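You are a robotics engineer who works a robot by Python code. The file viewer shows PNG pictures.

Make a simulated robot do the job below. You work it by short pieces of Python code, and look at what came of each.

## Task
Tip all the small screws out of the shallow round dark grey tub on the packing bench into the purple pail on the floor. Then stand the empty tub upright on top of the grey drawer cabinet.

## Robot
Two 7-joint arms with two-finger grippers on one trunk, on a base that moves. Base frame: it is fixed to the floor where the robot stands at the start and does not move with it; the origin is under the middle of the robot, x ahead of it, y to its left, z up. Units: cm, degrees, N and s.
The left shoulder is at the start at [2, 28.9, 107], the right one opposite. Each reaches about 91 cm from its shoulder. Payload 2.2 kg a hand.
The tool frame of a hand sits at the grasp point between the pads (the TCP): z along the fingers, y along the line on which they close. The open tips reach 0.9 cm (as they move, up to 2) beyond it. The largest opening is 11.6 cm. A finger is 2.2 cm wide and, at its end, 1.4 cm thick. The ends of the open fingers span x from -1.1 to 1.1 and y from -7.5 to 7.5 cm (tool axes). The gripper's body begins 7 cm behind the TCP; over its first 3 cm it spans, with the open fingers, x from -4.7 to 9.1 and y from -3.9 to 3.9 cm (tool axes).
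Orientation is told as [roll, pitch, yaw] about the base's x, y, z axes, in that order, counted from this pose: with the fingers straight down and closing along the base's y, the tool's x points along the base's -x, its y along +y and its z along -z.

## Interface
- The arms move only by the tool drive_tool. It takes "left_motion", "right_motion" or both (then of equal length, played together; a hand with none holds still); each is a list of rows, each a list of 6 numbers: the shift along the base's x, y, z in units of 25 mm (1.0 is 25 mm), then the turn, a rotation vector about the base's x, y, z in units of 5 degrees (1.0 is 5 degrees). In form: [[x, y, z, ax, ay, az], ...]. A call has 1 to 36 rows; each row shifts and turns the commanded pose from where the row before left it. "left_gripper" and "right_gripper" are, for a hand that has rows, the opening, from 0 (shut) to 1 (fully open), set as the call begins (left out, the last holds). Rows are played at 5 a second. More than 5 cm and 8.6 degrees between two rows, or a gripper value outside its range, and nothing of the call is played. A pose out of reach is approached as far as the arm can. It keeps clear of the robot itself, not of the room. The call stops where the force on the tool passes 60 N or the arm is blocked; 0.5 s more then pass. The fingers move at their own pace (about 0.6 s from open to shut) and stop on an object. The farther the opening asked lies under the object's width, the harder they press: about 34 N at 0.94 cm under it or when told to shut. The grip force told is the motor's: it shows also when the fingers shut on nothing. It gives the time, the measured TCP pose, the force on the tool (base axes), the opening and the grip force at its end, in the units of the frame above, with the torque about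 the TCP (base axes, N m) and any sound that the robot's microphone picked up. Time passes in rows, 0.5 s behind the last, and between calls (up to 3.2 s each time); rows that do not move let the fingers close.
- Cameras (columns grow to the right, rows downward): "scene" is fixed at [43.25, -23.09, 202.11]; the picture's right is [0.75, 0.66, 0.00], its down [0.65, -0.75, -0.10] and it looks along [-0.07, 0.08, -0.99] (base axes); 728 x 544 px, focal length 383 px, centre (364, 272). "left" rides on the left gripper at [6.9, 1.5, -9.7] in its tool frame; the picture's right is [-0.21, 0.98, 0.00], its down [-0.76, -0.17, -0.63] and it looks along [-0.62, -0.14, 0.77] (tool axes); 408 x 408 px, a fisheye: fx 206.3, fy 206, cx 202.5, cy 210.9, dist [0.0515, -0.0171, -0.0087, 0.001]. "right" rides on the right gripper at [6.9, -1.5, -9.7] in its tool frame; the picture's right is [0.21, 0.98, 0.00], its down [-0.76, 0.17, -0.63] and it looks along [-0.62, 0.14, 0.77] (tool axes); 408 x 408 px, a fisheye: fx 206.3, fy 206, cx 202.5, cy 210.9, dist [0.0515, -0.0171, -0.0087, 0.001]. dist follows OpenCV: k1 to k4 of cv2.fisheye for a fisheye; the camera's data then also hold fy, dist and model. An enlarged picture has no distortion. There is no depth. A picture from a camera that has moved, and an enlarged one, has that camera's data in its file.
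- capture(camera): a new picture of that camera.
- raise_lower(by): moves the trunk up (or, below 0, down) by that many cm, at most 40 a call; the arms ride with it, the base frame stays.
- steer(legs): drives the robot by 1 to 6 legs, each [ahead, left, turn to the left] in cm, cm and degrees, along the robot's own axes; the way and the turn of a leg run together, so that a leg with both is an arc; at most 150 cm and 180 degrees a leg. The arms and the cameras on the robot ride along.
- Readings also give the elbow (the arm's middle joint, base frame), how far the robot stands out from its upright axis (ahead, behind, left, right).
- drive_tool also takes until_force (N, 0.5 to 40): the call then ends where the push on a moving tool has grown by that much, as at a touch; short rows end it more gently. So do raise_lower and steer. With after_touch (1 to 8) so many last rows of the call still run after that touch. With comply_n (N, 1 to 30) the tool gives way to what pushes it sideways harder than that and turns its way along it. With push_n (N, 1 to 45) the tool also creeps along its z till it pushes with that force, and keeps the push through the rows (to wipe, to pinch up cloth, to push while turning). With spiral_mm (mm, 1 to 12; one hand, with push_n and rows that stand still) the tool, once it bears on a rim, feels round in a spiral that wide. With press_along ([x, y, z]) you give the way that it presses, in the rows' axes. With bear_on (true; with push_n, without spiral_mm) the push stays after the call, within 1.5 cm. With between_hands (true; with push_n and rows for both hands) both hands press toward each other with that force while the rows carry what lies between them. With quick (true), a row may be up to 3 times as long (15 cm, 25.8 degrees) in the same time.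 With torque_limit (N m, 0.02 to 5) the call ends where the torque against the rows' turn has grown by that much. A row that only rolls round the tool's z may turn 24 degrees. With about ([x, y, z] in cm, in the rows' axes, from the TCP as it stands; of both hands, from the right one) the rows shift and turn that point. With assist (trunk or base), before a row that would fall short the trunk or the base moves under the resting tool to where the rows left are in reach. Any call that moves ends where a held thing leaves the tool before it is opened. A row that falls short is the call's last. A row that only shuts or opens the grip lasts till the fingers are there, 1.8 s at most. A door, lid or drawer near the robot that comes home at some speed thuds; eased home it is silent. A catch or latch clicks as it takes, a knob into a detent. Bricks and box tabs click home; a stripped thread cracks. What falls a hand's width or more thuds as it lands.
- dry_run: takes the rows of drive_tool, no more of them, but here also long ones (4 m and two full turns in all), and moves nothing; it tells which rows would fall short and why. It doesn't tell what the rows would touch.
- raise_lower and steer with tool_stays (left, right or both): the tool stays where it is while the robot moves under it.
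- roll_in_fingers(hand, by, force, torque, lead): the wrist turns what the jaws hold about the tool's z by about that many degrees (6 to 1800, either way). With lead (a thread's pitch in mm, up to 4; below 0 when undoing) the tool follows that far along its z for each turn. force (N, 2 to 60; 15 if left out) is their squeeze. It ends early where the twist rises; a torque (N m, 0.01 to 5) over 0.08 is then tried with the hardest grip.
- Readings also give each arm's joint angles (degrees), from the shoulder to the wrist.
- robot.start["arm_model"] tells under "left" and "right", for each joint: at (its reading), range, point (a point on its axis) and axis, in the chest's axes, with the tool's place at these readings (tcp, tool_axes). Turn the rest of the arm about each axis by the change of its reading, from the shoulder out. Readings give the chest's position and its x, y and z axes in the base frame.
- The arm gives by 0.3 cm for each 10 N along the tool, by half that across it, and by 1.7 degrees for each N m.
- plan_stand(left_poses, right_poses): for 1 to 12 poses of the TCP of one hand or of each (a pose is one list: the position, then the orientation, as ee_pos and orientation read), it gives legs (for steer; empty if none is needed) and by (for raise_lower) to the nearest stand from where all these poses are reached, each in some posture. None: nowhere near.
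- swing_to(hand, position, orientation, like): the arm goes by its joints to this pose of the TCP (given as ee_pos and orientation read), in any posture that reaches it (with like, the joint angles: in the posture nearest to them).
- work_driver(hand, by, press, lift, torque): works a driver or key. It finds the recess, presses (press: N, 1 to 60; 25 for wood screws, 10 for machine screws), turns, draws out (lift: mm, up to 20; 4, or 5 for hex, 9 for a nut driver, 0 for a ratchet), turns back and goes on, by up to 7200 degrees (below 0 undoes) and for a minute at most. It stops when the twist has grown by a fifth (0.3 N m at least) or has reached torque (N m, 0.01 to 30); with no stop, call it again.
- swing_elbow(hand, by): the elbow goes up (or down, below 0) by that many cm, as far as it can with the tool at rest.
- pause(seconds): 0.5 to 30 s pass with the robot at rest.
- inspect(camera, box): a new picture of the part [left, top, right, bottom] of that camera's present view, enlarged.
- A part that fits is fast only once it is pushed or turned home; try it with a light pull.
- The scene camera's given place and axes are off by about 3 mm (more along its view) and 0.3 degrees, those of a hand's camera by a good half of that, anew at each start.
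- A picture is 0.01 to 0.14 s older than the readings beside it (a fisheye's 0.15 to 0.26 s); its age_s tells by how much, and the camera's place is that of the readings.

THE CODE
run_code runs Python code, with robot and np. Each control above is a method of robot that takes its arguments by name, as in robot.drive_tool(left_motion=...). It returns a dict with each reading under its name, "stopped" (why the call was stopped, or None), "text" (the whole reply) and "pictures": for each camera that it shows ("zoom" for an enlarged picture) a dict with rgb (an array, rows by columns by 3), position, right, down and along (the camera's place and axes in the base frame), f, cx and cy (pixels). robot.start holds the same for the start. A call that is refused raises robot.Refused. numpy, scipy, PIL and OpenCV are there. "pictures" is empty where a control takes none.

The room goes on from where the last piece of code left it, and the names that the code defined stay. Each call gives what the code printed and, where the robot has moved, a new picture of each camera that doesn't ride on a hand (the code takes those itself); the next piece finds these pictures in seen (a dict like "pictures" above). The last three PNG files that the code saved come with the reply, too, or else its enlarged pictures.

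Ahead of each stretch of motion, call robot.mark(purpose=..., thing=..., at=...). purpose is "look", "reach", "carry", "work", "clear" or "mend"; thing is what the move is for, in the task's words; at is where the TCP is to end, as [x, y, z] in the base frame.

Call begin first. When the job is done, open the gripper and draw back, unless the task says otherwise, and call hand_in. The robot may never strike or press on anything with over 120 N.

Request:
begin()

```text
The code runs in /workdir/runs/start0.
time_s: 0.0
left_ee_pos: [53.69, 6.29, 120.61]
left_orientation: [0.1, 0.0, 0.0]
left_wrist_force: [0.1, -0.4, -0.6]
left_moment: [-0.01, -0.01, 0.01]
left_opening: 11.44
left_grasp_force: 0.1
left_joint angles: [148.0, -10.4, 25.2, 52.0, -5.0, -94.7, 26.3]
left_elbow: [23.5, 21.13, 135.75]
right_ee_pos: [47.18, -34.31, 119.56]
right_orientation: [0.1, 0.1, 0.0]
right_wrist_force: [-0.6, -0.5, 0.4]
right_moment: [0.04, 0.05, -0.01]
right_opening: 11.47
right_grasp_force: 0.1
right_joint angles: [166.8, 0.1, -8.3, 83.9, 1.8, -82.8, -8.3]
right_elbow: [13.45, -28.97, 141.82]
trunk travel left (down, up): [-21.3, 27.7]
robot x, y, heading: [-0.05, 0.07, -0.0]
stands out: [58.9, 27.5, 35.4, 41.9]
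chest position: [0.36, -0.18, 106.91]
chest axes: [[1.0, 0.0, -0.0038], [0.0, 1.0, 0.0014], [0.0038, -0.0014, 1.0]]
at 0 s; pictures: scene
```

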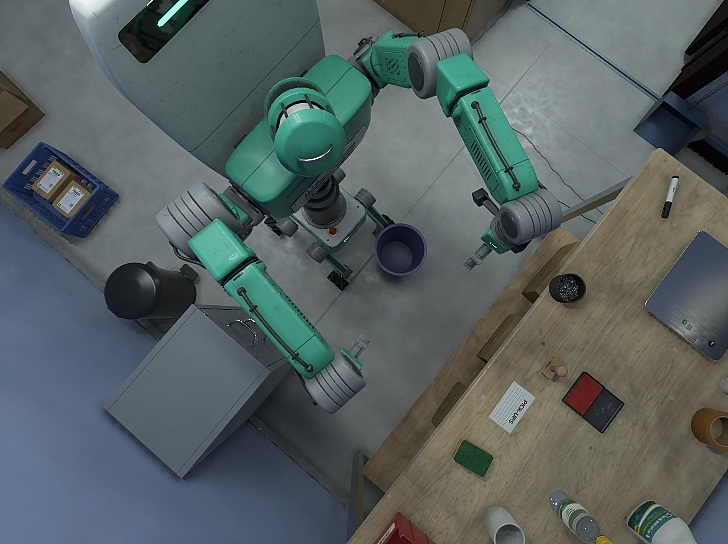

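```python
from PIL import Image
import cv2, json
print(robot.start.keys())
print(json.dumps(robot.start['arm_model'],default=lambda o: np.asarray(o).tolist()))
def save(p,name): Image.fromarray(p['rgb']).save(name)
P={}
for c in ['scene','left','right']:
    P[c]=robot.capture(camera=c)['pictures'][c]
    print({k:v for k,v in P[c].items() if k!='rgb'})
z=robot.inspect(camera='scene',box=[527,255,607,320])['pictures']['zoom']; save(z,'tub.png'); Ztub=z
print({k:v for k,v in z.items() if k!='rgb'}, z['rgb'].shape)
Image.fromarray(np.hstack([P['left']['rgb'],P['right']['rgb']])).resize((1632,816),Image.LANCZOS).save('hands.png')
Image.fromarray(P['scene']['rgb']).resize((1456,1088),Image.LANCZOS).save('scene.png')
```

```text
dict_keys(['stopped', 'text', 'time_s', 'left_ee_pos', 'left_orientation', 'left_wrist_force', 'left_moment', 'left_opening', 'left_grasp_force', 'left_joint angles', 'left_elbow', 'right_ee_pos', 'right_orientation', 'right_wrist_force', 'right_moment', 'right_opening', 'right_grasp_force', 'right_joint angles', 'right_elbow', 'trunk travel left (down, up)', 'robot x, y, heading', 'stands out', 'chest position', 'chest axes', 'pictures', 'arm_model'])
{"left": {"at": [147.98, -10.44, 25.15, 51.96, -5.01, -94.68, 26.26], "range": [[-66.0, 170.0], [-23.0, 147.0], [-147.0, 147.0], [2.0, 144.0], [-164.0, 164.0], [-115.0, 115.0], [-172.0, 172.0]], "point": [[1.6, 21.71, 0.08], [1.6, 29.01, 0.07], [7.26, 27.04, 9.2], [22.74, 21.14, 28.81], [32.22, 16.77, 32.86], [52.63, 6.7, 34.88], [52.67, 6.69, 29.38]], "axis": [[0.0, -1.0, 0.0014], [-0.8498, 0.0007, 0.527], [-0.5183, 0.1801, -0.836], [0.4477, 0.8901, -0.0858], [-0.8933, 0.4408, -0.0883], [-0.4424, -0.8968, -0.0013], [-0.0067, 0.0019, 1.0]], "slides": [false, false, false, false, false, false, false], "tcp":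 [52.77, 6.66, 14.12], "tool_axes": [[-1.0, 0.0, -0.0067], [0.0, 1.0, -0.0019], [0.0067, -0.0019, -1.0]]}, "right": {"at": [166.77, 0.13, -8.3, 83.94, 1.79, -82.8, -8.32], "range": [[-66.0, 170.0], [-23.0, 147.0], [-147.0, 147.0], [2.0, 144.0], [-164.0, 164.0], [-115.0, 115.0], [-172.0, 172.0]], "point": [[1.6, -21.41, 0.14], [1.6, -28.71, 0.15], [4.06, -28.72, 10.79], [12.81, -29.19, 34.92], [23.76, -30.69, 36.74], [46.2, -33.98, 34.03], [46.24, -33.99, 28.53]], "axis": [[0.0, -1.0, 0.0014], [0.9743, -0.0003, -0.2253], [0.2253, -0.0008, 0.9743], [0.1411, 0.9895, -0.0318], [0.9824, -0.1439, -0.1188], [-0.1449, -0.9894, 0.0008], [0.0063, -0.0017, -1.0]], "slides": [false, false, false, false, false, false, false], "tcp": [46.33, -34.02, 13.27], "tool_axes": [[-1.0, 0.0001, -0.0063], [0.0001, 1.0, -0.0017], [0.0063, -0.0017, -1.0]]}}
{'position': array([ 43.25, -23.09, 202.11]), 'right': array([0.7546, 0.6562, 0.    ]), 'down': array([ 0.6528, -0.7506, -0.1021]), 'along': array([-0.067 ,  0.077 , -0.9948]), 'f': 383.4, 'cx': 364.0, 'cy': 272.0, 'age_s': 0.029}
{'position': array([ 46.82,   7.86, 130.14]), 'right': array([2.135e-01, 9.769e-01, 5.000e-04]), 'down': array([ 0.7568, -0.1658,  0.6322]), 'along': array([ 0.6177, -0.1345, -0.7748]), 'f': 206.3, 'cx': 202.5, 'cy': 210.9, 'fy': 206.0, 'dist': array([ 0.0515, -0.0171, -0.0087,  0.001 ]), 'model': 'fisheye', 'age_s': 0.206}
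{'position': array([ 40.47, -35.86, 129.24]), 'right': array([-2.140e-01,  9.768e-01,  9.000e-04]), 'down': array([0.7578, 0.1655, 0.6312]), 'along': array([ 0.6163,  0.1357, -0.7757]), 'f': 206.3, 'cx': 202.5, 'cy': 210.9, 'fy': 206.0, 'dist': array([ 0.0515, -0.0171, -0.0087,  0.001 ]), 'model': 'fisheye', 'age_s': 0.168}
{'position': array([ 43.25, -23.09, 202.11]), 'right': array([0.7546, 0.6562, 0.    ]), 'down': array([ 0.6528, -0.7506, -0.1021]), 'along': array([-0.067 ,  0.077 , -0.9948]), 'f': 3209.1, 'cx': -1335.0, 'cy': 142.3, 'age_s': 0.029} (544, 728, 3)
at 0 s; pictures: tub.png, hands.png, scene.png
```

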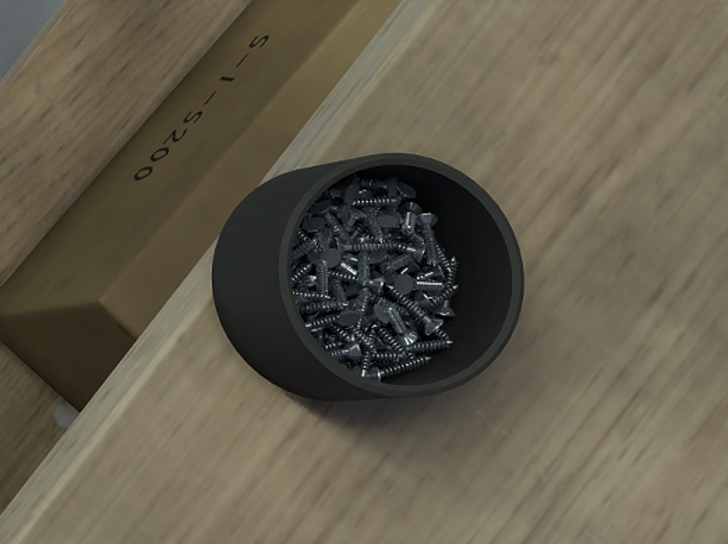

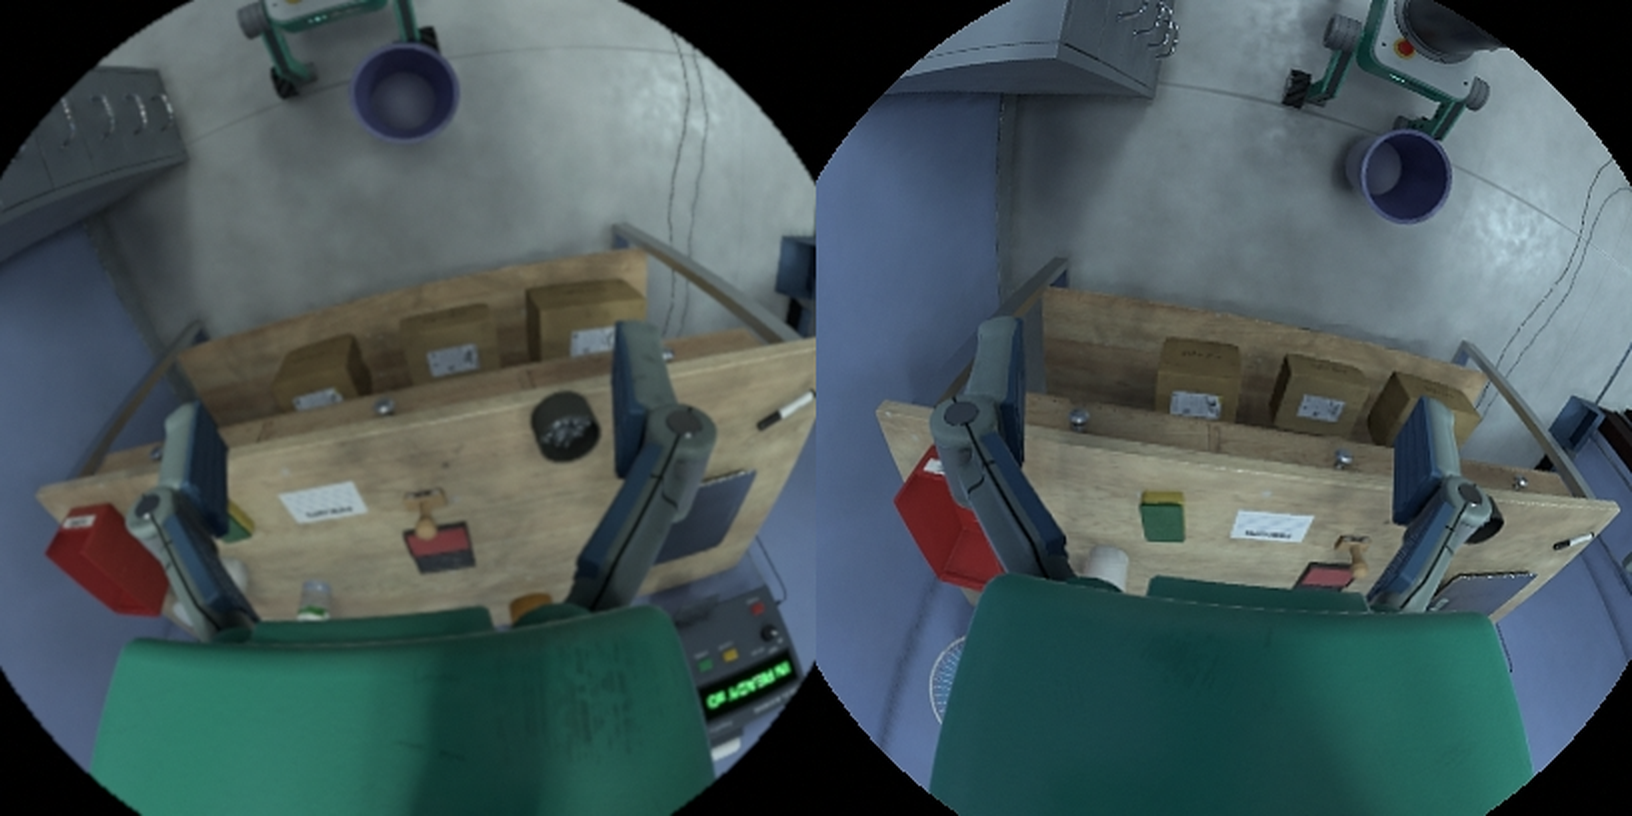

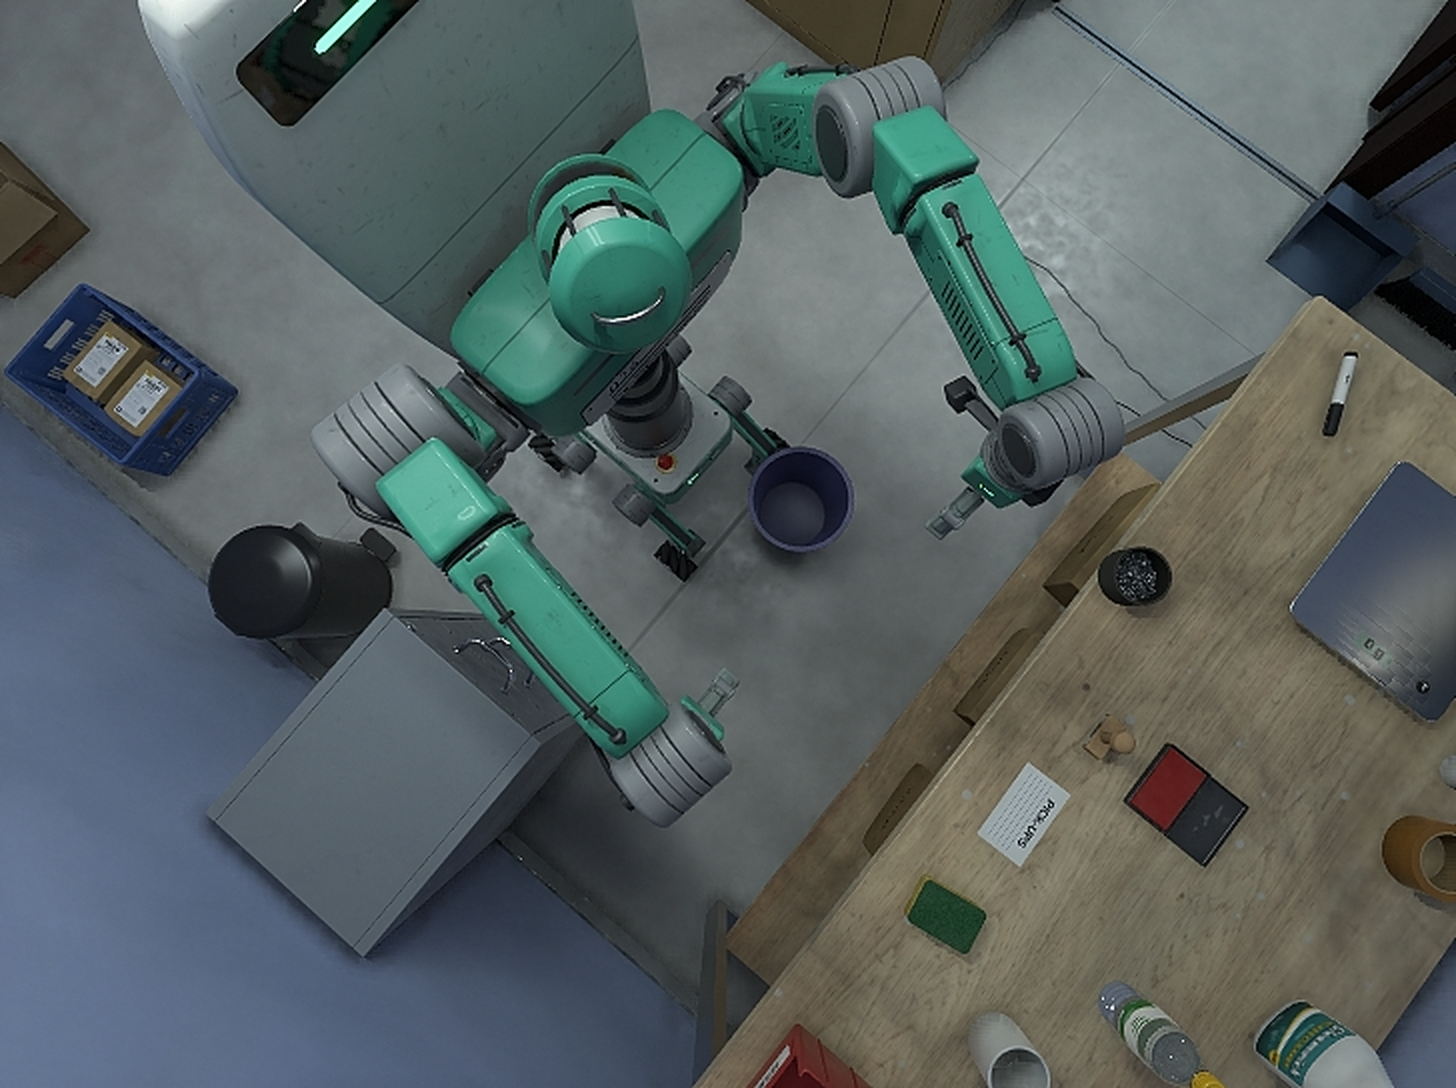

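```python
def zoom(c,box,name=None):
    z=robot.inspect(camera=c,box=box)['pictures']['zoom']
    if name: save(z,name)
    return z
ZtubL=zoom('left',[253,183,313,243],'a.png')
print({k:v for k,v in ZtubL.items() if k!='rgb'}, ZtubL['rgb'].shape)
Zpail=zoom('scene',[350,205,450,295],'b.png')
ZpailL=zoom('left',[163,6,243,86])
ZpailR=zoom('right',[252,48,332,128])
Image.fromarray(np.hstack([ZpailL['rgb'],ZpailR['rgb']])).save('c.png')
```

```text
{'position': array([ 46.82,   7.86, 130.14]), 'right': array([2.135e-01, 9.769e-01, 5.000e-04]), 'down': array([ 0.7568, -0.1658,  0.6322]), 'along': array([ 0.6177, -0.1345, -0.7748]), 'f': 1199.4, 'cx': -298.8, 'cy': 190.1, 'age_s': 0.206} (408, 408, 3)
at 0 s; pictures: a.png, b.png, c.png
```

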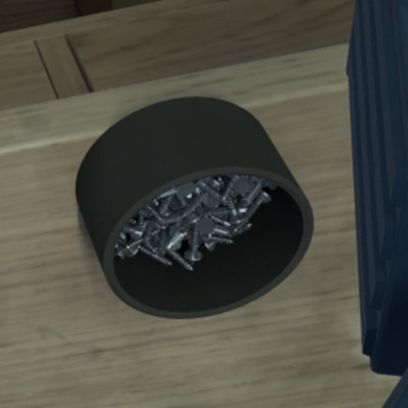

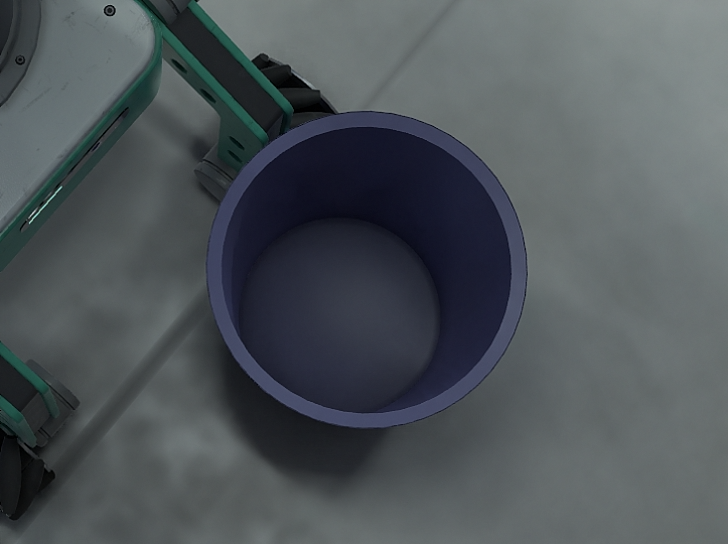

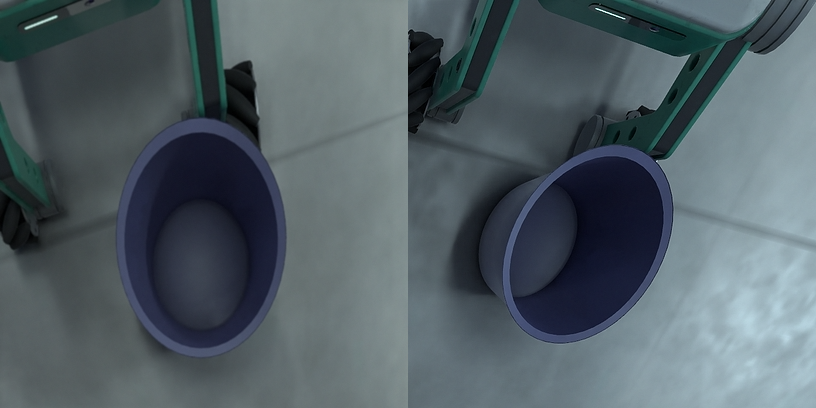

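```python
from scipy.optimize import least_squares
from scipy.spatial.transform import Rotation as Rot
def ray(p,u,v):
    if p.get('model')=='fisheye':
        K=np.array([[p['f'],0,p['cx']],[0,p['fy'],p['cy']],[0,0,1.]])
        xy=cv2.fisheye.undistortPoints(np.array([[[u,v]]],float),K,np.array(p['dist'],float))[0,0]
    else: xy=[(u-p['cx'])/p['f'],(v-p['cy'])/p['f']]
    d=xy[0]*np.array(p['right'])+xy[1]*np.array(p['down'])+np.array(p['along'])
    return np.array(p['position'],float),d/np.linalg.norm(d)
def atz(p,u,v,z):
    o,d=ray(p,u,v); return o+d*(z-o[2])/d[2]
def proj(p,X):
    X=np.atleast_2d(X)-p['position']; x=X@p['right']; y=X@p['down']; z=X@p['along']
    if p.get('model')=='fisheye':
        r=np.hypot(x,y); th=np.arctan2(r,z); k=p['dist']; td=th*(1+k[0]*th**2+k[1]*th**4+k[2]*th**6+k[3]*th**8)
        return np.c_[p['cx']+p['f']*td*x/r,p['cy']+p['fy']*td*y/r]
    return np.c_[p['cx']+p['f']*x/z,p['cy']+p['f']*y/z]
def tri(*obs):
    A=np.zeros((3,3));b=np.zeros(3);L=[]
    for p,u,v in obs:
        o,d=ray(p,u,v);M=np.eye(3)-np.outer(d,d);A+=M;b+=M@o;L.append((o,M))
    X=np.linalg.solve(A,b); return X,[round(np.linalg.norm(M@(X-o)),2) for o,M in L]
def fitc(obs,x0):
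    def f(x):
        return np.array([np.linalg.norm(atz(p,u,v,x[2])[:2]-x[:2])-x[3] for p,pts in obs for u,v in pts])
    r=least_squares(f,x0); return r.x,np.round(r.fun,2)
def circ(c,n=100):
    t=np.linspace(0,2*np.pi,n); return np.c_[c[0]+c[3]*np.cos(t),c[1]+c[3]*np.sin(t),np.full(n,c[2])]
def overlay(p,curves,s=1):
    im=cv2.resize(p['rgb'],None,fx=s,fy=s,interpolation=cv2.INTER_CUBIC)
    for X in curves:
        for u,v in proj(p,X): cv2.circle(im,(int(round(u*s)),int(round(v*s))),1,(255,60,0),-1)
    return im
np.set_printoptions(precision=2,suppress=True,linewidth=150)
tub,e=fitc([(Ztub,[(390,153),(523,275),(405,397),(279,265),(300,203),(488,194),(490,360),(320,362)]),(ZtubL,[(103,265),(313,220),(190,318),(230,167),(160,186),(270,289),(130,303)])],[85,20,85,5]);print(tub,e)
pail,e=fitc([(Zpail,[(367,111),(527,270),(367,428),(206,270)]),(ZpailL,[(200,118),(286,235),(205,357),(116,235)]),(ZpailR,[(612-408,144),(673-408,205),(560-408,343),(503-408,275)])],[45,7,25,12]);print(pail,e)
Image.fromarray(overlay(Ztub,[circ(tub),circ(tub-[0,0,6,0])])).save('a.png')
Image.fromarray(overlay(ZtubL,[circ(tub),circ(tub-[0,0,6,0])],2)).save('b.png')
Image.fromarray(overlay(Zpail,[circ(pail),circ([pail[0],pail[1],0.5,8.3])])).save('c.png')
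S,L,R=P['scene'],P['left'],P['right']
print('card',tri((S,1029/2,763/2),(L,353/2,481/2),(R,(1314-816)/2,514/2)))
print('card',tri((S,978/2,830/2),(L,279/2,494/2),(R,(1238-816)/2,510/2)))
print('card',tri((S,1069/2,796/2),(L,367/2,511/2),(R,(1307-816)/2,543/2)))
print('bench corner',tri((S,1318/2,294/2),(R,(1617-816)/2,503/2)))
```

```text
[83.23 20.75 93.6   4.12] [-0.18 -0.16  0.23  0.17 -0.   -0.26 -0.03  0.3  -0.29  0.34  0.06  0.03 -0.15  0.24 -0.29]
[37.13  9.67 27.72 12.2 ] [-0.4  -0.11  0.4   0.16  0.06  0.26 -0.07 -0.21  0.05  0.13 -0.04 -0.25]
card (array([89.6 , -9.55, 87.92]), [np.float64(0.13), np.float64(0.35), np.float64(0.36)])
card (array([ 89.95, -22.04,  88.4 ]), [np.float64(0.24), np.float64(0.25), np.float64(0.23)])
card (array([95.93, -9.07, 89.25]), [np.float64(0.7), np.float64(0.07), np.float64(0.66)])
bench corner (array([79.9, 77.3, 85.3]), [np.float64(0.11), np.float64(0.11)])
at 0 s; pictures: a.png, b.png, c.png
```

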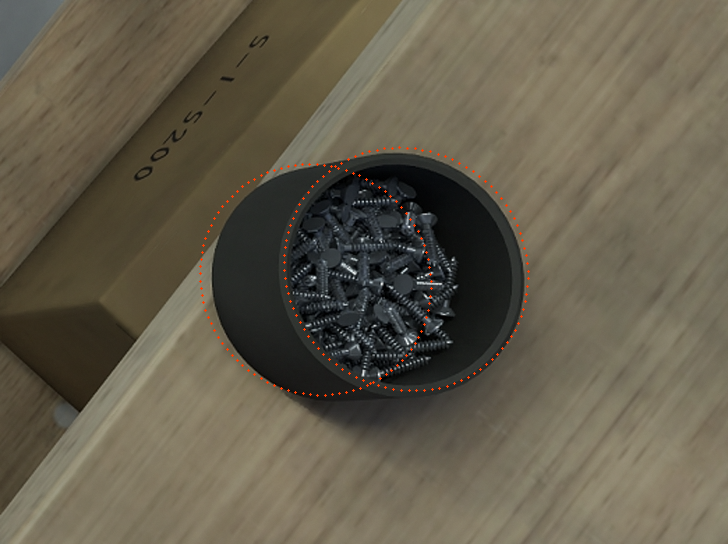

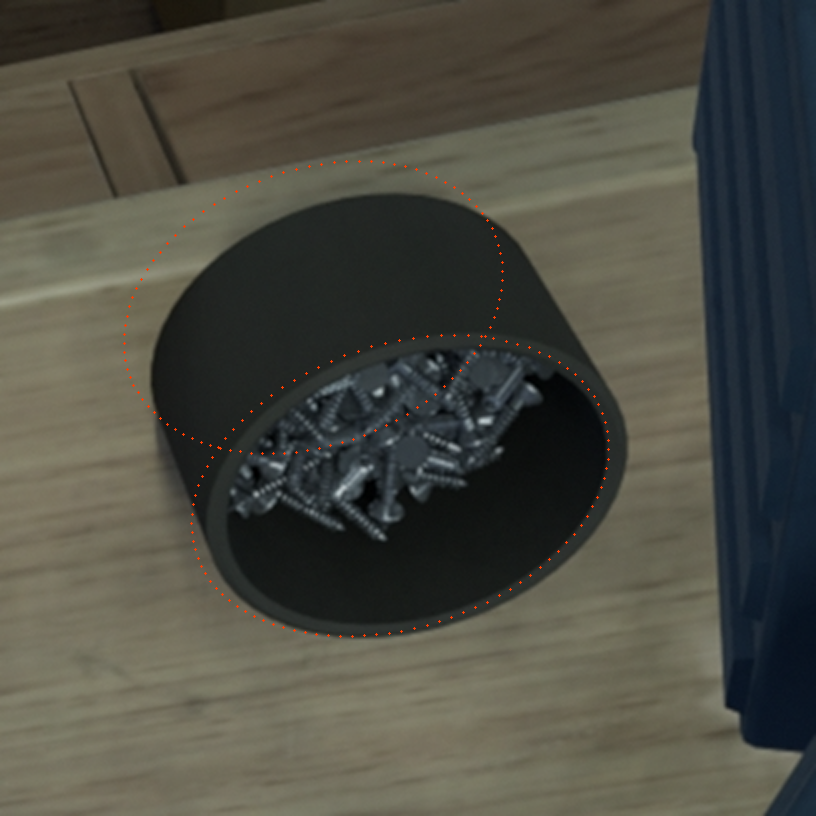

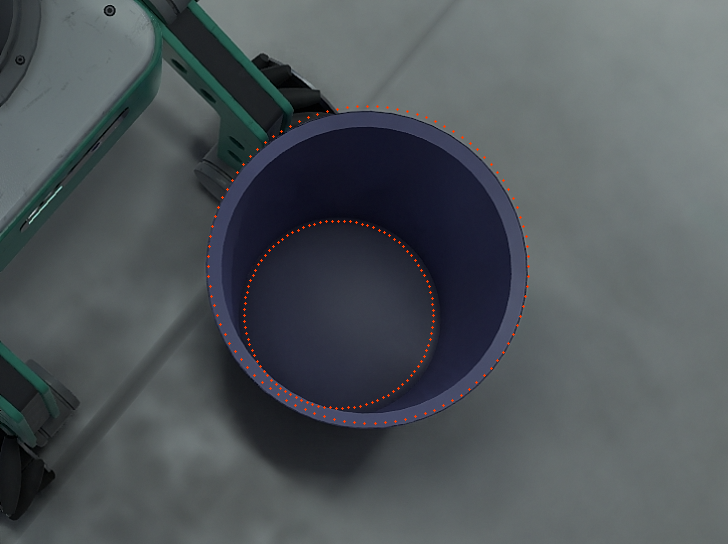

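```python
Zcab=zoom('scene',[80,280,340,490],'a.png')
ZcabR=zoom('right',[60,0,190,110]); ZcabL=zoom('left',[0,20,110,140])
Image.fromarray(np.hstack([ZcabL['rgb'],ZcabR['rgb']])).resize((1632,816),Image.LANCZOS).save('b.png')
Zbase=zoom('scene',[240,150,440,300],'c.png')
for z in [60,70,80,90,100]:
    print(z,[atz(S,u/2,v/2,z)[:2] for u,v in [(388,611),(537,739),(364,958),(208,815)]])
print(atz(R,(1152-816)/2,97/2,0),atz(L,187/2,160/2,0),atz(L,158/2,70/2,0))
print(tri((S,537/2,739/2),(R,(1057-816)/2,57/2)))
print('bench edge',[atz(S,u/2,v/2,88.4) for u,v in [(1312,298),(1070,607),(870,858),(700,1082)]])
```

```text
60 [array([ -5.53, -62.67]), array([ 30.87, -61.7 ]), array([  33.4 , -109.68]), array([  -4.72, -110.39])]
70 [array([ -2.1 , -59.88]), array([ 31.74, -58.98]), array([  34.1 , -103.59]), array([  -1.35, -104.25])]
80 [array([  1.33, -57.1 ]), array([ 32.61, -56.27]), array([ 34.79, -97.5 ]), array([  2.03, -98.1 ])]
90 [array([  4.77, -54.31]), array([ 33.48, -53.55]), array([ 35.48, -91.4 ]), array([  5.4 , -91.96])]
100 [array([  8.2 , -51.53]), array([ 34.35, -50.83]), array([ 36.17, -85.31]), array([  8.78, -85.82])]
[ 32.74 -57.19   0.  ] [ 33.38 -58.45   0.  ] [ -0.03 -58.42   0.  ]
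(array([ 32.19, -58.57,  71.95]), [np.float64(0.31), np.float64(0.31)])
bench edge [array([78.51, 73.54, 88.4 ]), array([79.88, 11.82, 88.4 ]), array([ 80.55, -35.03,  88.4 ]), array([ 82.  , -73.59,  88.4 ])]
at 0 s; pictures: a.png, b.png, c.png
```

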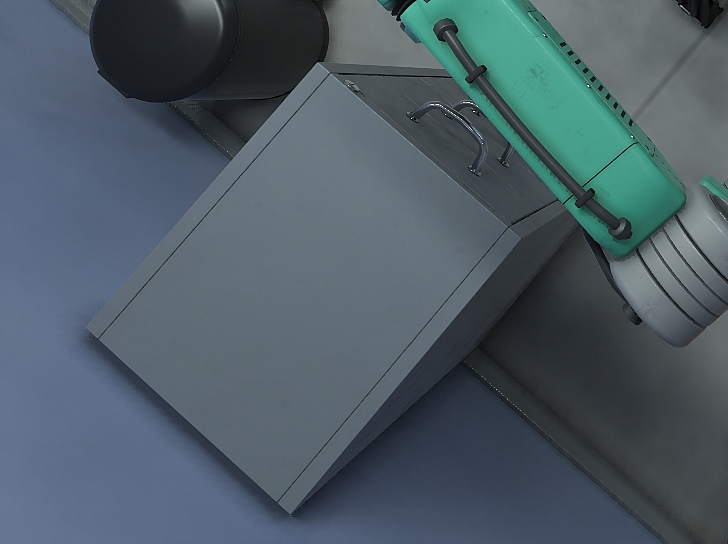

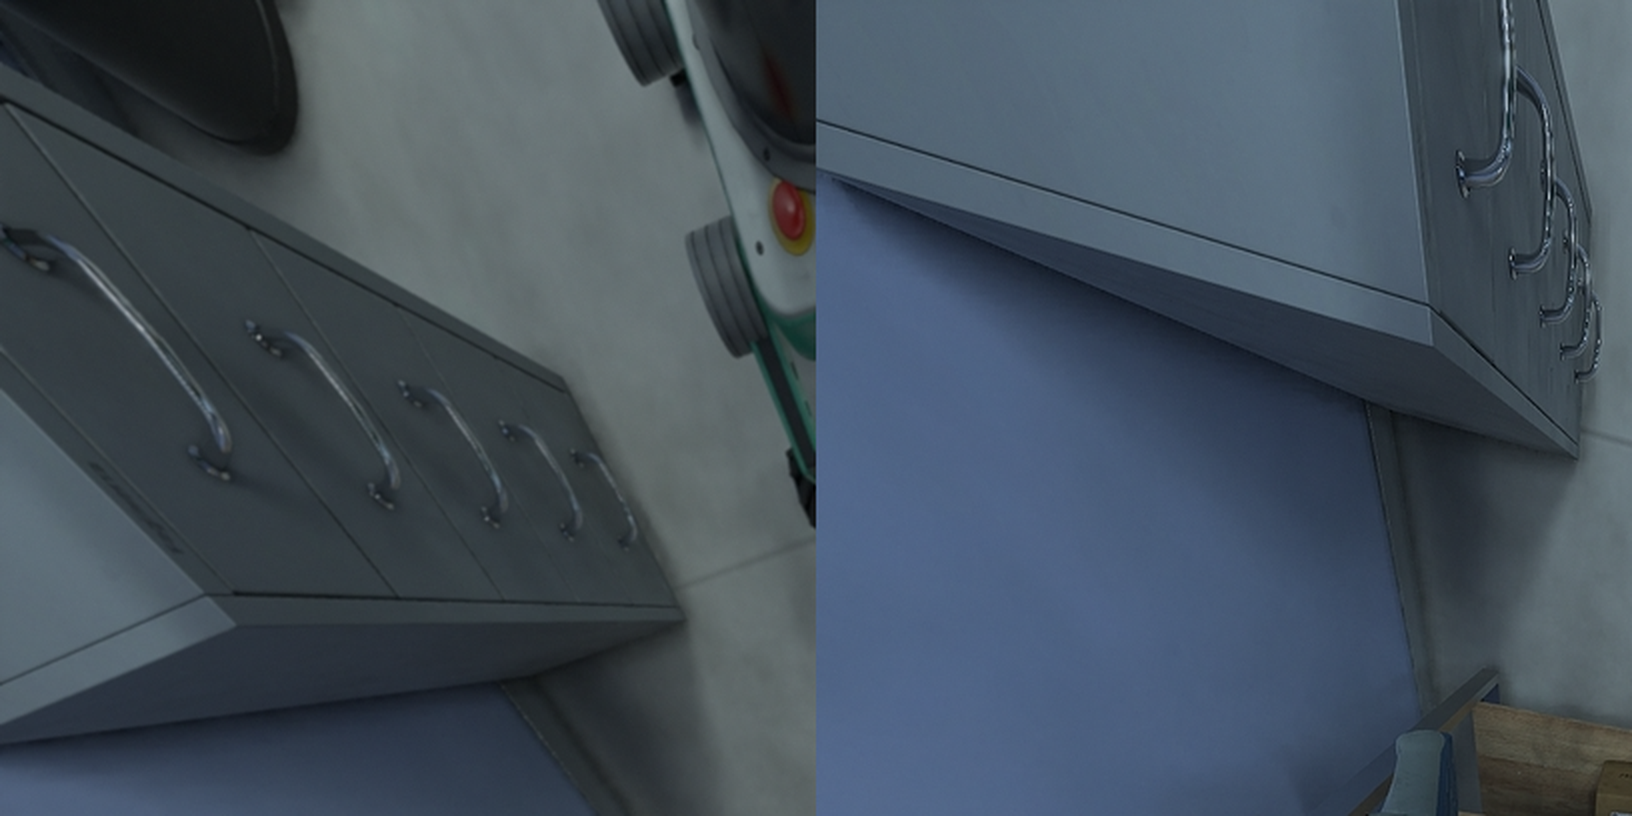

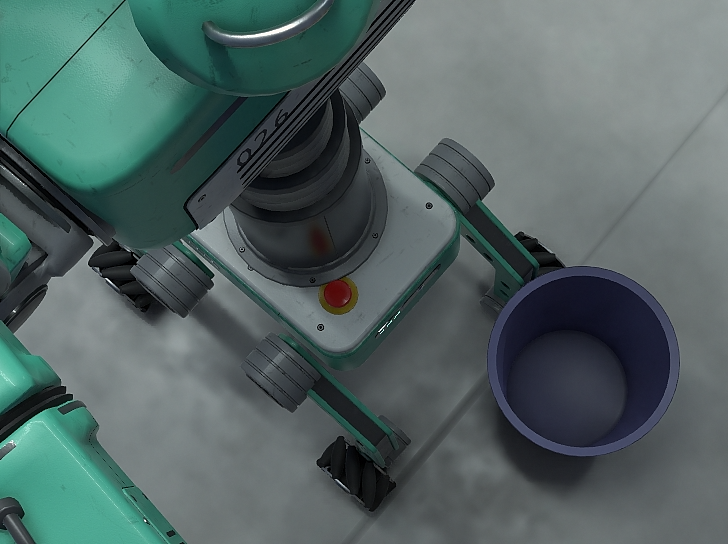

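```python
print('cab top',tri((Zcab,521,238),(ZcabL,236/2,625/2),(ZcabR,(1433-816)/2,345/2)))
print('cab bot',tri((ZcabL,684/2,620/2),(ZcabR,(1578-816)/2,459/2)))
print('handle',tri((Zcab,476,171),(ZcabL,211/2,463/2),(ZcabR,(1463-816)/2,174/2)))
print('estop',tri((Zbase,338,292),(ZcabL,787/2,210/2),(R,(1406-816)/2,47/2)))
print('wheelFR',tri((Zbase,355,472),(L,285/2,84/2),(R,(1298-816)/2,88/2)), [atz(Zbase,u,v,5) for u,v in [(372,512),(397,487),(317,463),(522,232),(560,258),(88,262),(140,312)]])
print('machine',[atz(S,u/2,v/2,0) for u,v in [(385,305),(450,355),(652,110)]])
for z in [20,40,60,80,100,120]: print(z,[atz(S,u/2,v/2,z)[:2] for u,v in [(385,305),(652,110),(635,0),(230,170),(290,125)]])
print('bin',[atz(S,u/2,v/2,0) for u,v in [(390,580),(395,550),(370,530)]],atz(ZcabL,295/2,100/2,0))
AM=robot.start['arm_model']
def fk(q,side='left',full=False):
    m=AM[side];Rr=np.eye(3);t=np.zeros(3);pts=[]
    for i in range(7):
        a=np.array(m['axis'][i]);a=a/np.linalg.norm(a);p=np.array(m['point'][i])
        pts.append(Rr@p+t)
        Ri=cv2.Rodrigues(a*np.radians(q[i]-m['at'][i]))[0]
        t=Rr@(p-Ri@p)+t;Rr=Rr@Ri
    pos=Rr@np.array(m['tcp'])+t; Rt=Rr@np.array(m['tool_axes']).T
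    return (pos,Rt,np.array(pts)) if full else (pos,Rt)
R0=np.diag([-1.,1,-1])
def o2R(o): return Rot.from_euler('xyz',o,degrees=True).as_matrix()@R0
def R2o(Rm): return Rot.from_matrix(Rm@R0.T).as_euler('xyz',degrees=True)
for e in [2,10,20,30,50]:
    p,Rt,pts=fk([90,0,0,e,0,0,0],full=True); print(e,np.linalg.norm(pts[5]-pts[1]),p,pts[3],R2o(Rt))
r=robot.dry_run(left_motion=[[(83.2-53.7)/2.5,(20.8-6.3)/2.5,(91.2-120.6)/2.5,0,-50/5,0]]);print(r)
```

```text
cab top (array([ 33.48, -56.45,  78.72]), [np.float64(0.25), np.float64(0.08), np.float64(0.31)])
cab bot (array([ 33.67, -55.89,   4.31]), [np.float64(0.27), np.float64(0.27)])
handle (array([ 22.37, -56.39,  69.74]), [np.float64(0.31), np.float64(0.01), np.float64(0.31)])
estop (array([10.85, -5.86, 42.29]), [np.float64(0.2), np.float64(0.11), np.float64(0.1)])
wheelFR (array([ 23.09, -19.62,   8.73]), [np.float64(0.49), np.float64(0.88), np.float64(0.74)]) [array([ 28.02, -22.65,   5.  ]), array([ 28.36, -17.66,   5.  ]), array([ 17.51, -22.56,   5.  ]), array([17.63, 22.02,  5.  ]), array([24.27, 22.71,  5.  ]), array([-26.78, -22.46,   5.  ]), array([-16.17, -22.95,   5.  ])]
machine [array([-84.36, -19.43,   0.  ]), array([-61.28, -18.07,   0.  ]), array([-67.03,  71.12,  -0.  ])]
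20 [array([-71.73, -19.8 ]), array([-56.12,  61.8 ]), array([-79.49,  81.54]), array([-125.46,  -19.83]), array([-122.52,   -1.31])]
40 [array([-59.1 , -20.16]), array([-45.2 ,  52.48]), array([-66.01,  70.05]), array([-106.93,  -20.19]), array([-104.31,   -3.7 ])]
60 [array([-46.48, -20.52]), array([-34.29,  43.16]), array([-52.53,  58.56]), array([-88.4 , -20.54]), array([-86.11,  -6.09])]
80 [array([-33.85, -20.88]), array([-23.38,  33.83]), array([-39.05,  47.07]), array([-69.88, -20.9 ]), array([-67.9 ,  -8.48])]
100 [array([-21.22, -21.24]), array([-12.46,  24.51]), array([-25.57,  35.57]), array([-51.35, -21.26]), array([-49.7 , -10.88])]
120 [array([ -8.59, -21.6 ]), array([-1.55, 15.19]), array([-12.09,  24.08]), array([-32.82, -21.62]), array([-31.49, -13.27])]
bin [array([-31.35, -73.13,   0.  ]), array([-35.84, -66.5 ,   0.  ]), array([-44.52, -66.99,   0.  ])] [-29.02 -76.05   0.  ]
2 70.10041548722603 [92.45 29.   -1.48] [38.01 29.   -2.92] [ -2.39 -88.22   2.38]
10 70.2806669694095 [92.12 28.99 -9.07] [38.01 29.   -2.92] [ -0.44 -80.22   0.43]
20 70.02529623976882 [ 90.22  28.98 -18.37] [38.01 29.   -2.92] [ -0.22 -70.22   0.2 ]
30 69.23784425677104 [ 86.75  28.97 -27.2 ] [38.01 29.   -2.92] [ -0.15 -60.22   0.12]
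50 66.09481344372062 [ 75.5   28.94 -42.41] [38.01 29.   -2.92] [ -0.1  -40.22   0.05]
{'stopped': None, 'text': 'every row is in reach', 'every row is in reach': '', 'pictures': {}}
at 0 s; pictures: scene
```

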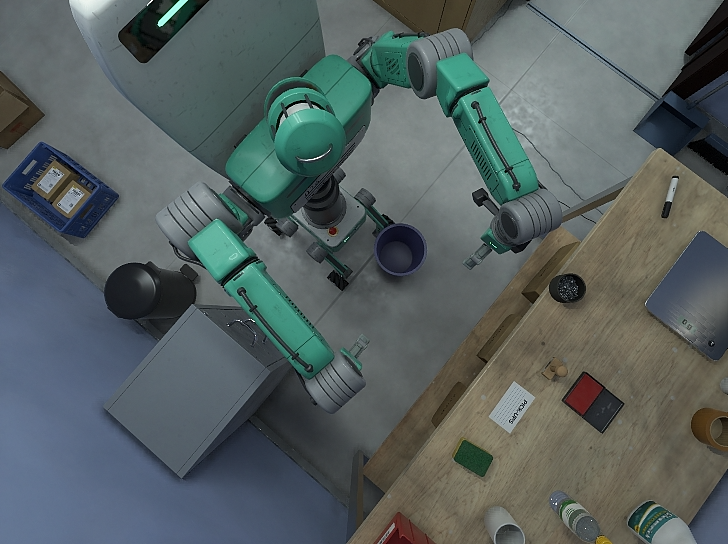

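```python
Za=zoom('scene',[200,140,340,260],'a.png')
Zb=zoom('scene',[40,0,420,240],'b.png')
ZwL=zoom('left',[110,0,240,90]); ZwR=zoom('right',[225,10,345,120])
Image.fromarray(np.hstack([ZwL['rgb'],ZwR['rgb']])).resize((1632,816),Image.LANCZOS).save('c.png')
def Rg(yaw,th): return Rot.from_euler('z',yaw,degrees=True).as_matrix()@Rot.from_euler('y',-(90-th),degrees=True).as_matrix()@R0
print(robot.plan_stand(right_poses=[[83.2,20.8,91.2,*R2o(Rg(34,40))]]))
print(robot.plan_stand(right_poses=[[83.2,20.8,91.2,*R2o(Rg(34,40))],[18,-72,82,*R2o(Rg(-90,40))]]))
```

```text
{'stopped': None, 'text': 'legs: [[7.5, 0.0, 0.0], [0.0, 0.0, 30.0]]\nby: 0.0', 'legs': [[7.5, 0.0, 0.0], [0.0, 0.0, 30.0]], 'by': 0.0, 'pictures': {}}
{'stopped': None, 'text': 'legs: [[7.5, 0.0, 0.0], [0.0, 0.0, 30.0]]\nby: 0.0', 'legs': [[7.5, 0.0, 0.0], [0.0, 0.0, 30.0]], 'by': 0.0, 'pictures': {}}
at 0 s; pictures: scene, a.png, b.png, c.png
```

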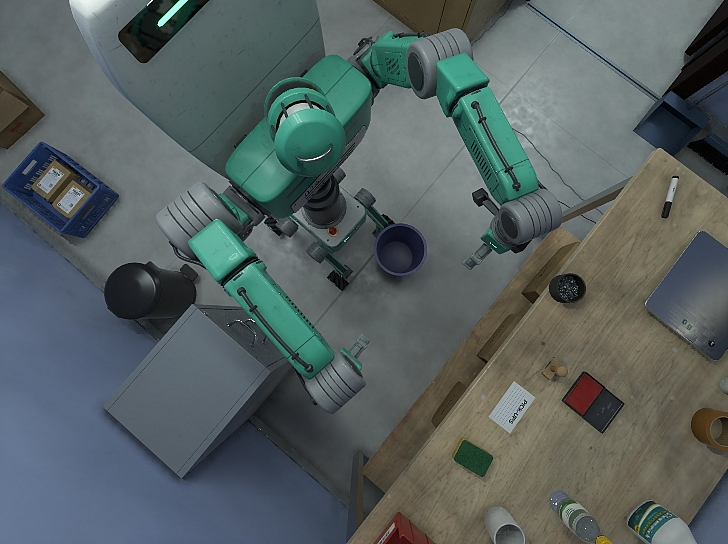

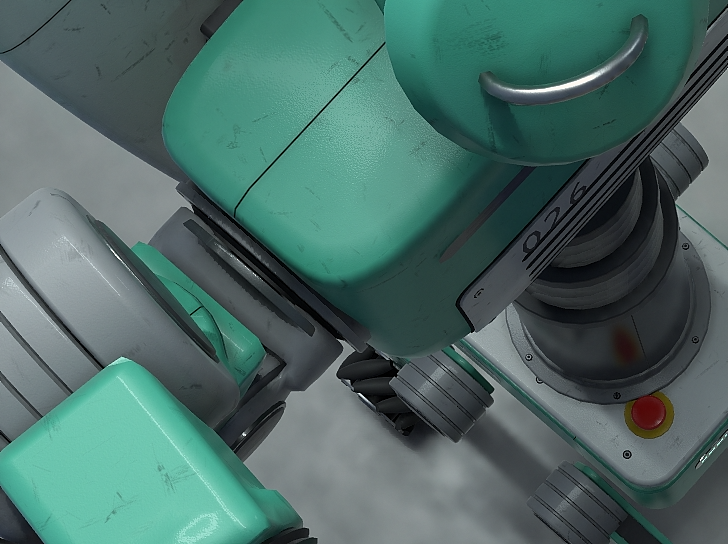

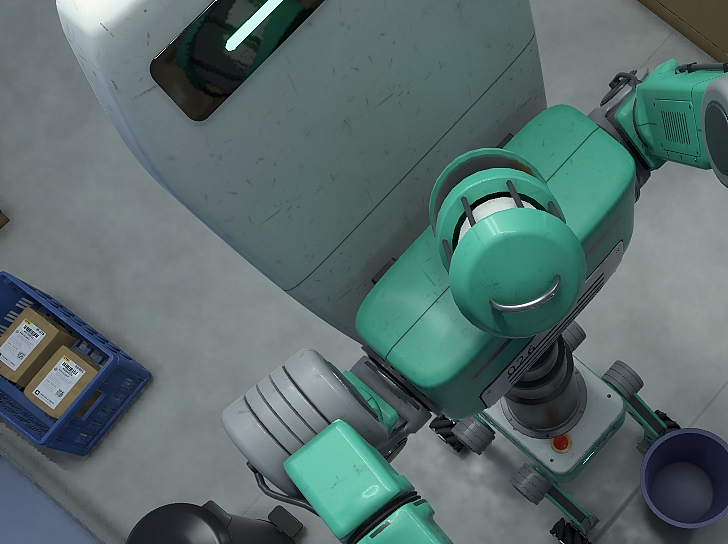

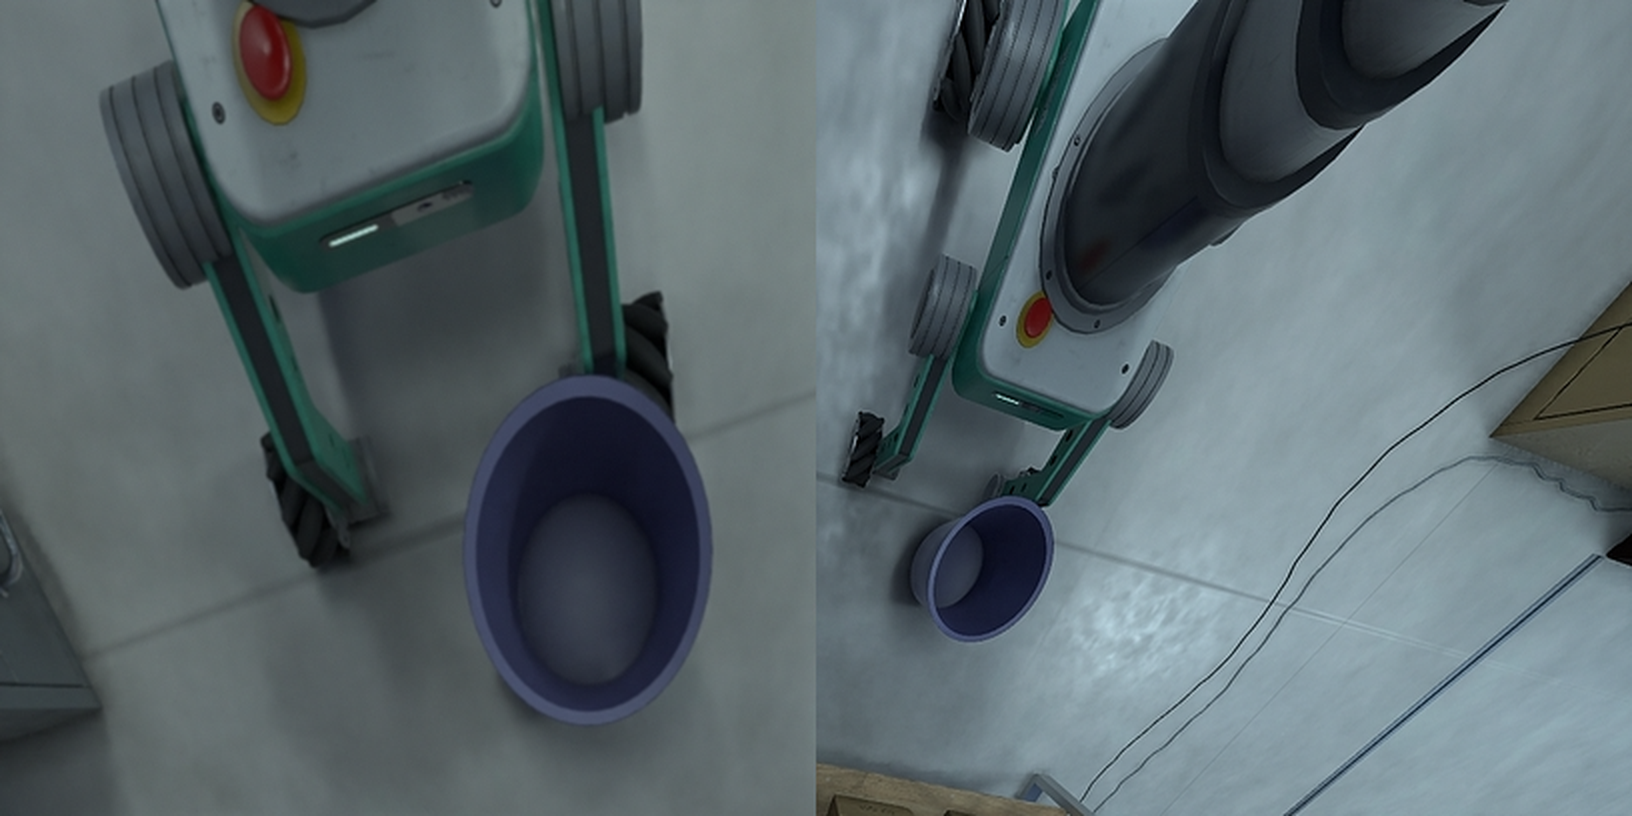

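```python
print('knee',tri((ZwL,303/2,463/2),(ZwR,(901-816)/2,460/2),(Zbase,385,455)))
print('hub',tri((ZwL,386/2,514/2),(ZwR,(896-816)/2,477/2),(Zbase,411,442)))
print('wheel front',tri((ZwL,320/2,566/2),(ZwR,(852-816)/2,485/2),(Zbase,383,502)))
print('floor seen',[atz(ZwR,(u-816)/2,v/2,0) for u,v in [(1520,2),(1630,2),(1120,2),(1180,2),(900,2),(1492,437)]])
Zc=zoom('right',[270,0,360,60],'a.png')
print([atz(Zc,u,v,0) for u,v in [(0,0),(100,0),(200,0),(300,0),(407,0)]])
print('pail bottom outer',[np.linalg.norm(atz(ZpailR,u-408,v,0)[:2]-pail[:2]) for u,v in [(479,250),(484,280),(495,207)]])
```

```text
knee (array([ 25.28, -15.17,  27.14]), [np.float64(0.99), np.float64(0.44), np.float64(1.4)])
hub (array([ 25.71, -11.27,   8.84]), [np.float64(0.46), np.float64(0.75), np.float64(0.54)])
wheel front (array([ 28.5 , -20.21,   9.55]), [np.float64(0.15), np.float64(0.32), np.float64(0.43)])
floor seen [array([-44.96,  61.84,   0.  ]), array([-48.53,  78.11,   0.  ]), array([-31.98,   2.71,   0.  ]), array([-33.93,  11.58,   0.  ]), array([-24.85, -29.79,   0.  ]), array([-10.6 , 118.06,   0.  ])]
[array([-26.04, -24.99,   0.  ]), array([-31.59,   0.28,   0.  ]), array([-37.14,  25.56,   0.  ]), array([-42.69,  50.85,   0.  ]), array([-48.63,  77.91,   0.  ])]
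pail bottom outer [np.float64(8.18544507279629), np.float64(8.581829934597769), np.float64(8.36667143180366)]
at 0 s; pictures: a.png
```

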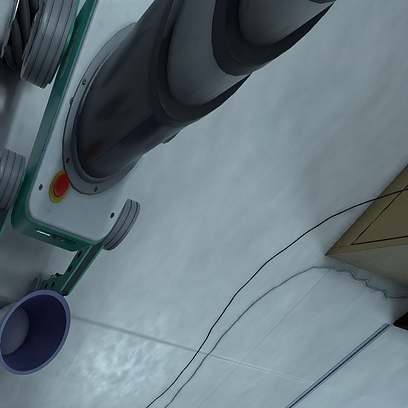

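```python
def Rz(a): return Rot.from_euler('z',a,degrees=True).as_matrix()
def rows_from(poses):
    out=[]
    for (p0,Ra),(p1,Rb) in zip(poses[:-1],poses[1:]):
        out.append([*((np.array(p1)-np.array(p0))/2.5),*(Rot.from_matrix(Rb@Ra.T).as_rotvec(degrees=True)/5)])
    return [[float(x) for x in r] for r in out]
H=24
def rf(p,yaw,th,dz=0): return (Rz(-H)@np.array(p,float)+[0,0,dz],Rg(yaw-H,th))
st=robot.start
cur=(np.array(st['right_ee_pos']),o2R(st['right_orientation']))
def whole(dz,py,cy=-100,ct=(17,-77)):
    d=np.array([np.cos(np.radians(py)),np.sin(np.radians(py)),0]); c=np.array([37.1,9.7,0])-5*d
    W=[cur,rf([76,16,98],34,40),rf([83.5,21,91.3],34,40),rf([80,18.7,97],34,40),rf([64,8,95],20,40),
       rf([55,5,75],0,40,dz),rf([43,8,55],py/2,45,dz),rf(c+[0,0,38],py,60,dz),rf(c+[0,0,33],py,90,dz),rf(c+[0,0,32],py,120,dz),rf(c+[0,0,32],py,150,dz),rf(c+[0,0,36],py,180,dz),
       rf(c+[0,0,42],py,130,dz),rf(c+[3,-8,52],py,80,dz),rf([55,-25,75],py,50,dz),rf([45,-55,90],(py+cy)/2,40,dz),rf([*ct,88],cy,40,dz),rf([*ct,81.7],cy,40,dz)]
    e=np.array([np.cos(np.radians(cy)),np.sin(np.radians(cy)),0])
    W.append(rf(np.array([*ct,94])-4*e,cy,40,dz))
    return W
for dz in [15,21]:
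    for py in [-50,-66,-85]:
        print(dz,py,robot.dry_run(right_motion=rows_from(whole(dz,py)))['text'])
```

```text
15 -50 every row is in reach
15 -66 right hand would fall short: row 15, 16, 17, 18 (row 15: joint 1, 6 at its end (1 is at the shoulder); short by 18.6 cm and 10.0 degrees; another posture of the arm reaches the last pose; with assist the robot looks for a place from which the rows are in reach)
15 -85 every row is in reach
21 -50 right hand would fall short: row 15, 16, 17, 18 (row 15: joint 1, 6 at its end (1 is at the shoulder); short by 22.2 cm and 17.0 degrees; another posture of the arm reaches the last pose; with assist the robot looks for a place from which the rows are in reach)
21 -66 right hand would fall short: row 14, 15, 16, 17, 18 (row 14: joint 6, 7 at its end (1 is at the shoulder); short by 40.1 cm and 29.0 degrees; another posture of the arm reaches the last pose; with assist the robot looks for a place from which the rows are in reach)
21 -85 right hand would fall short: row 7, 8, 13, 14, 15, 16, 17, 18 (row 7: joint 6, 7 at its end (1 is at the shoulder); short by 11.8 cm and 27.0 degrees; another posture of the arm reaches the last pose; with assist the robot looks for a place from which the rows are in reach)
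at 0 s; pictures: scene
```

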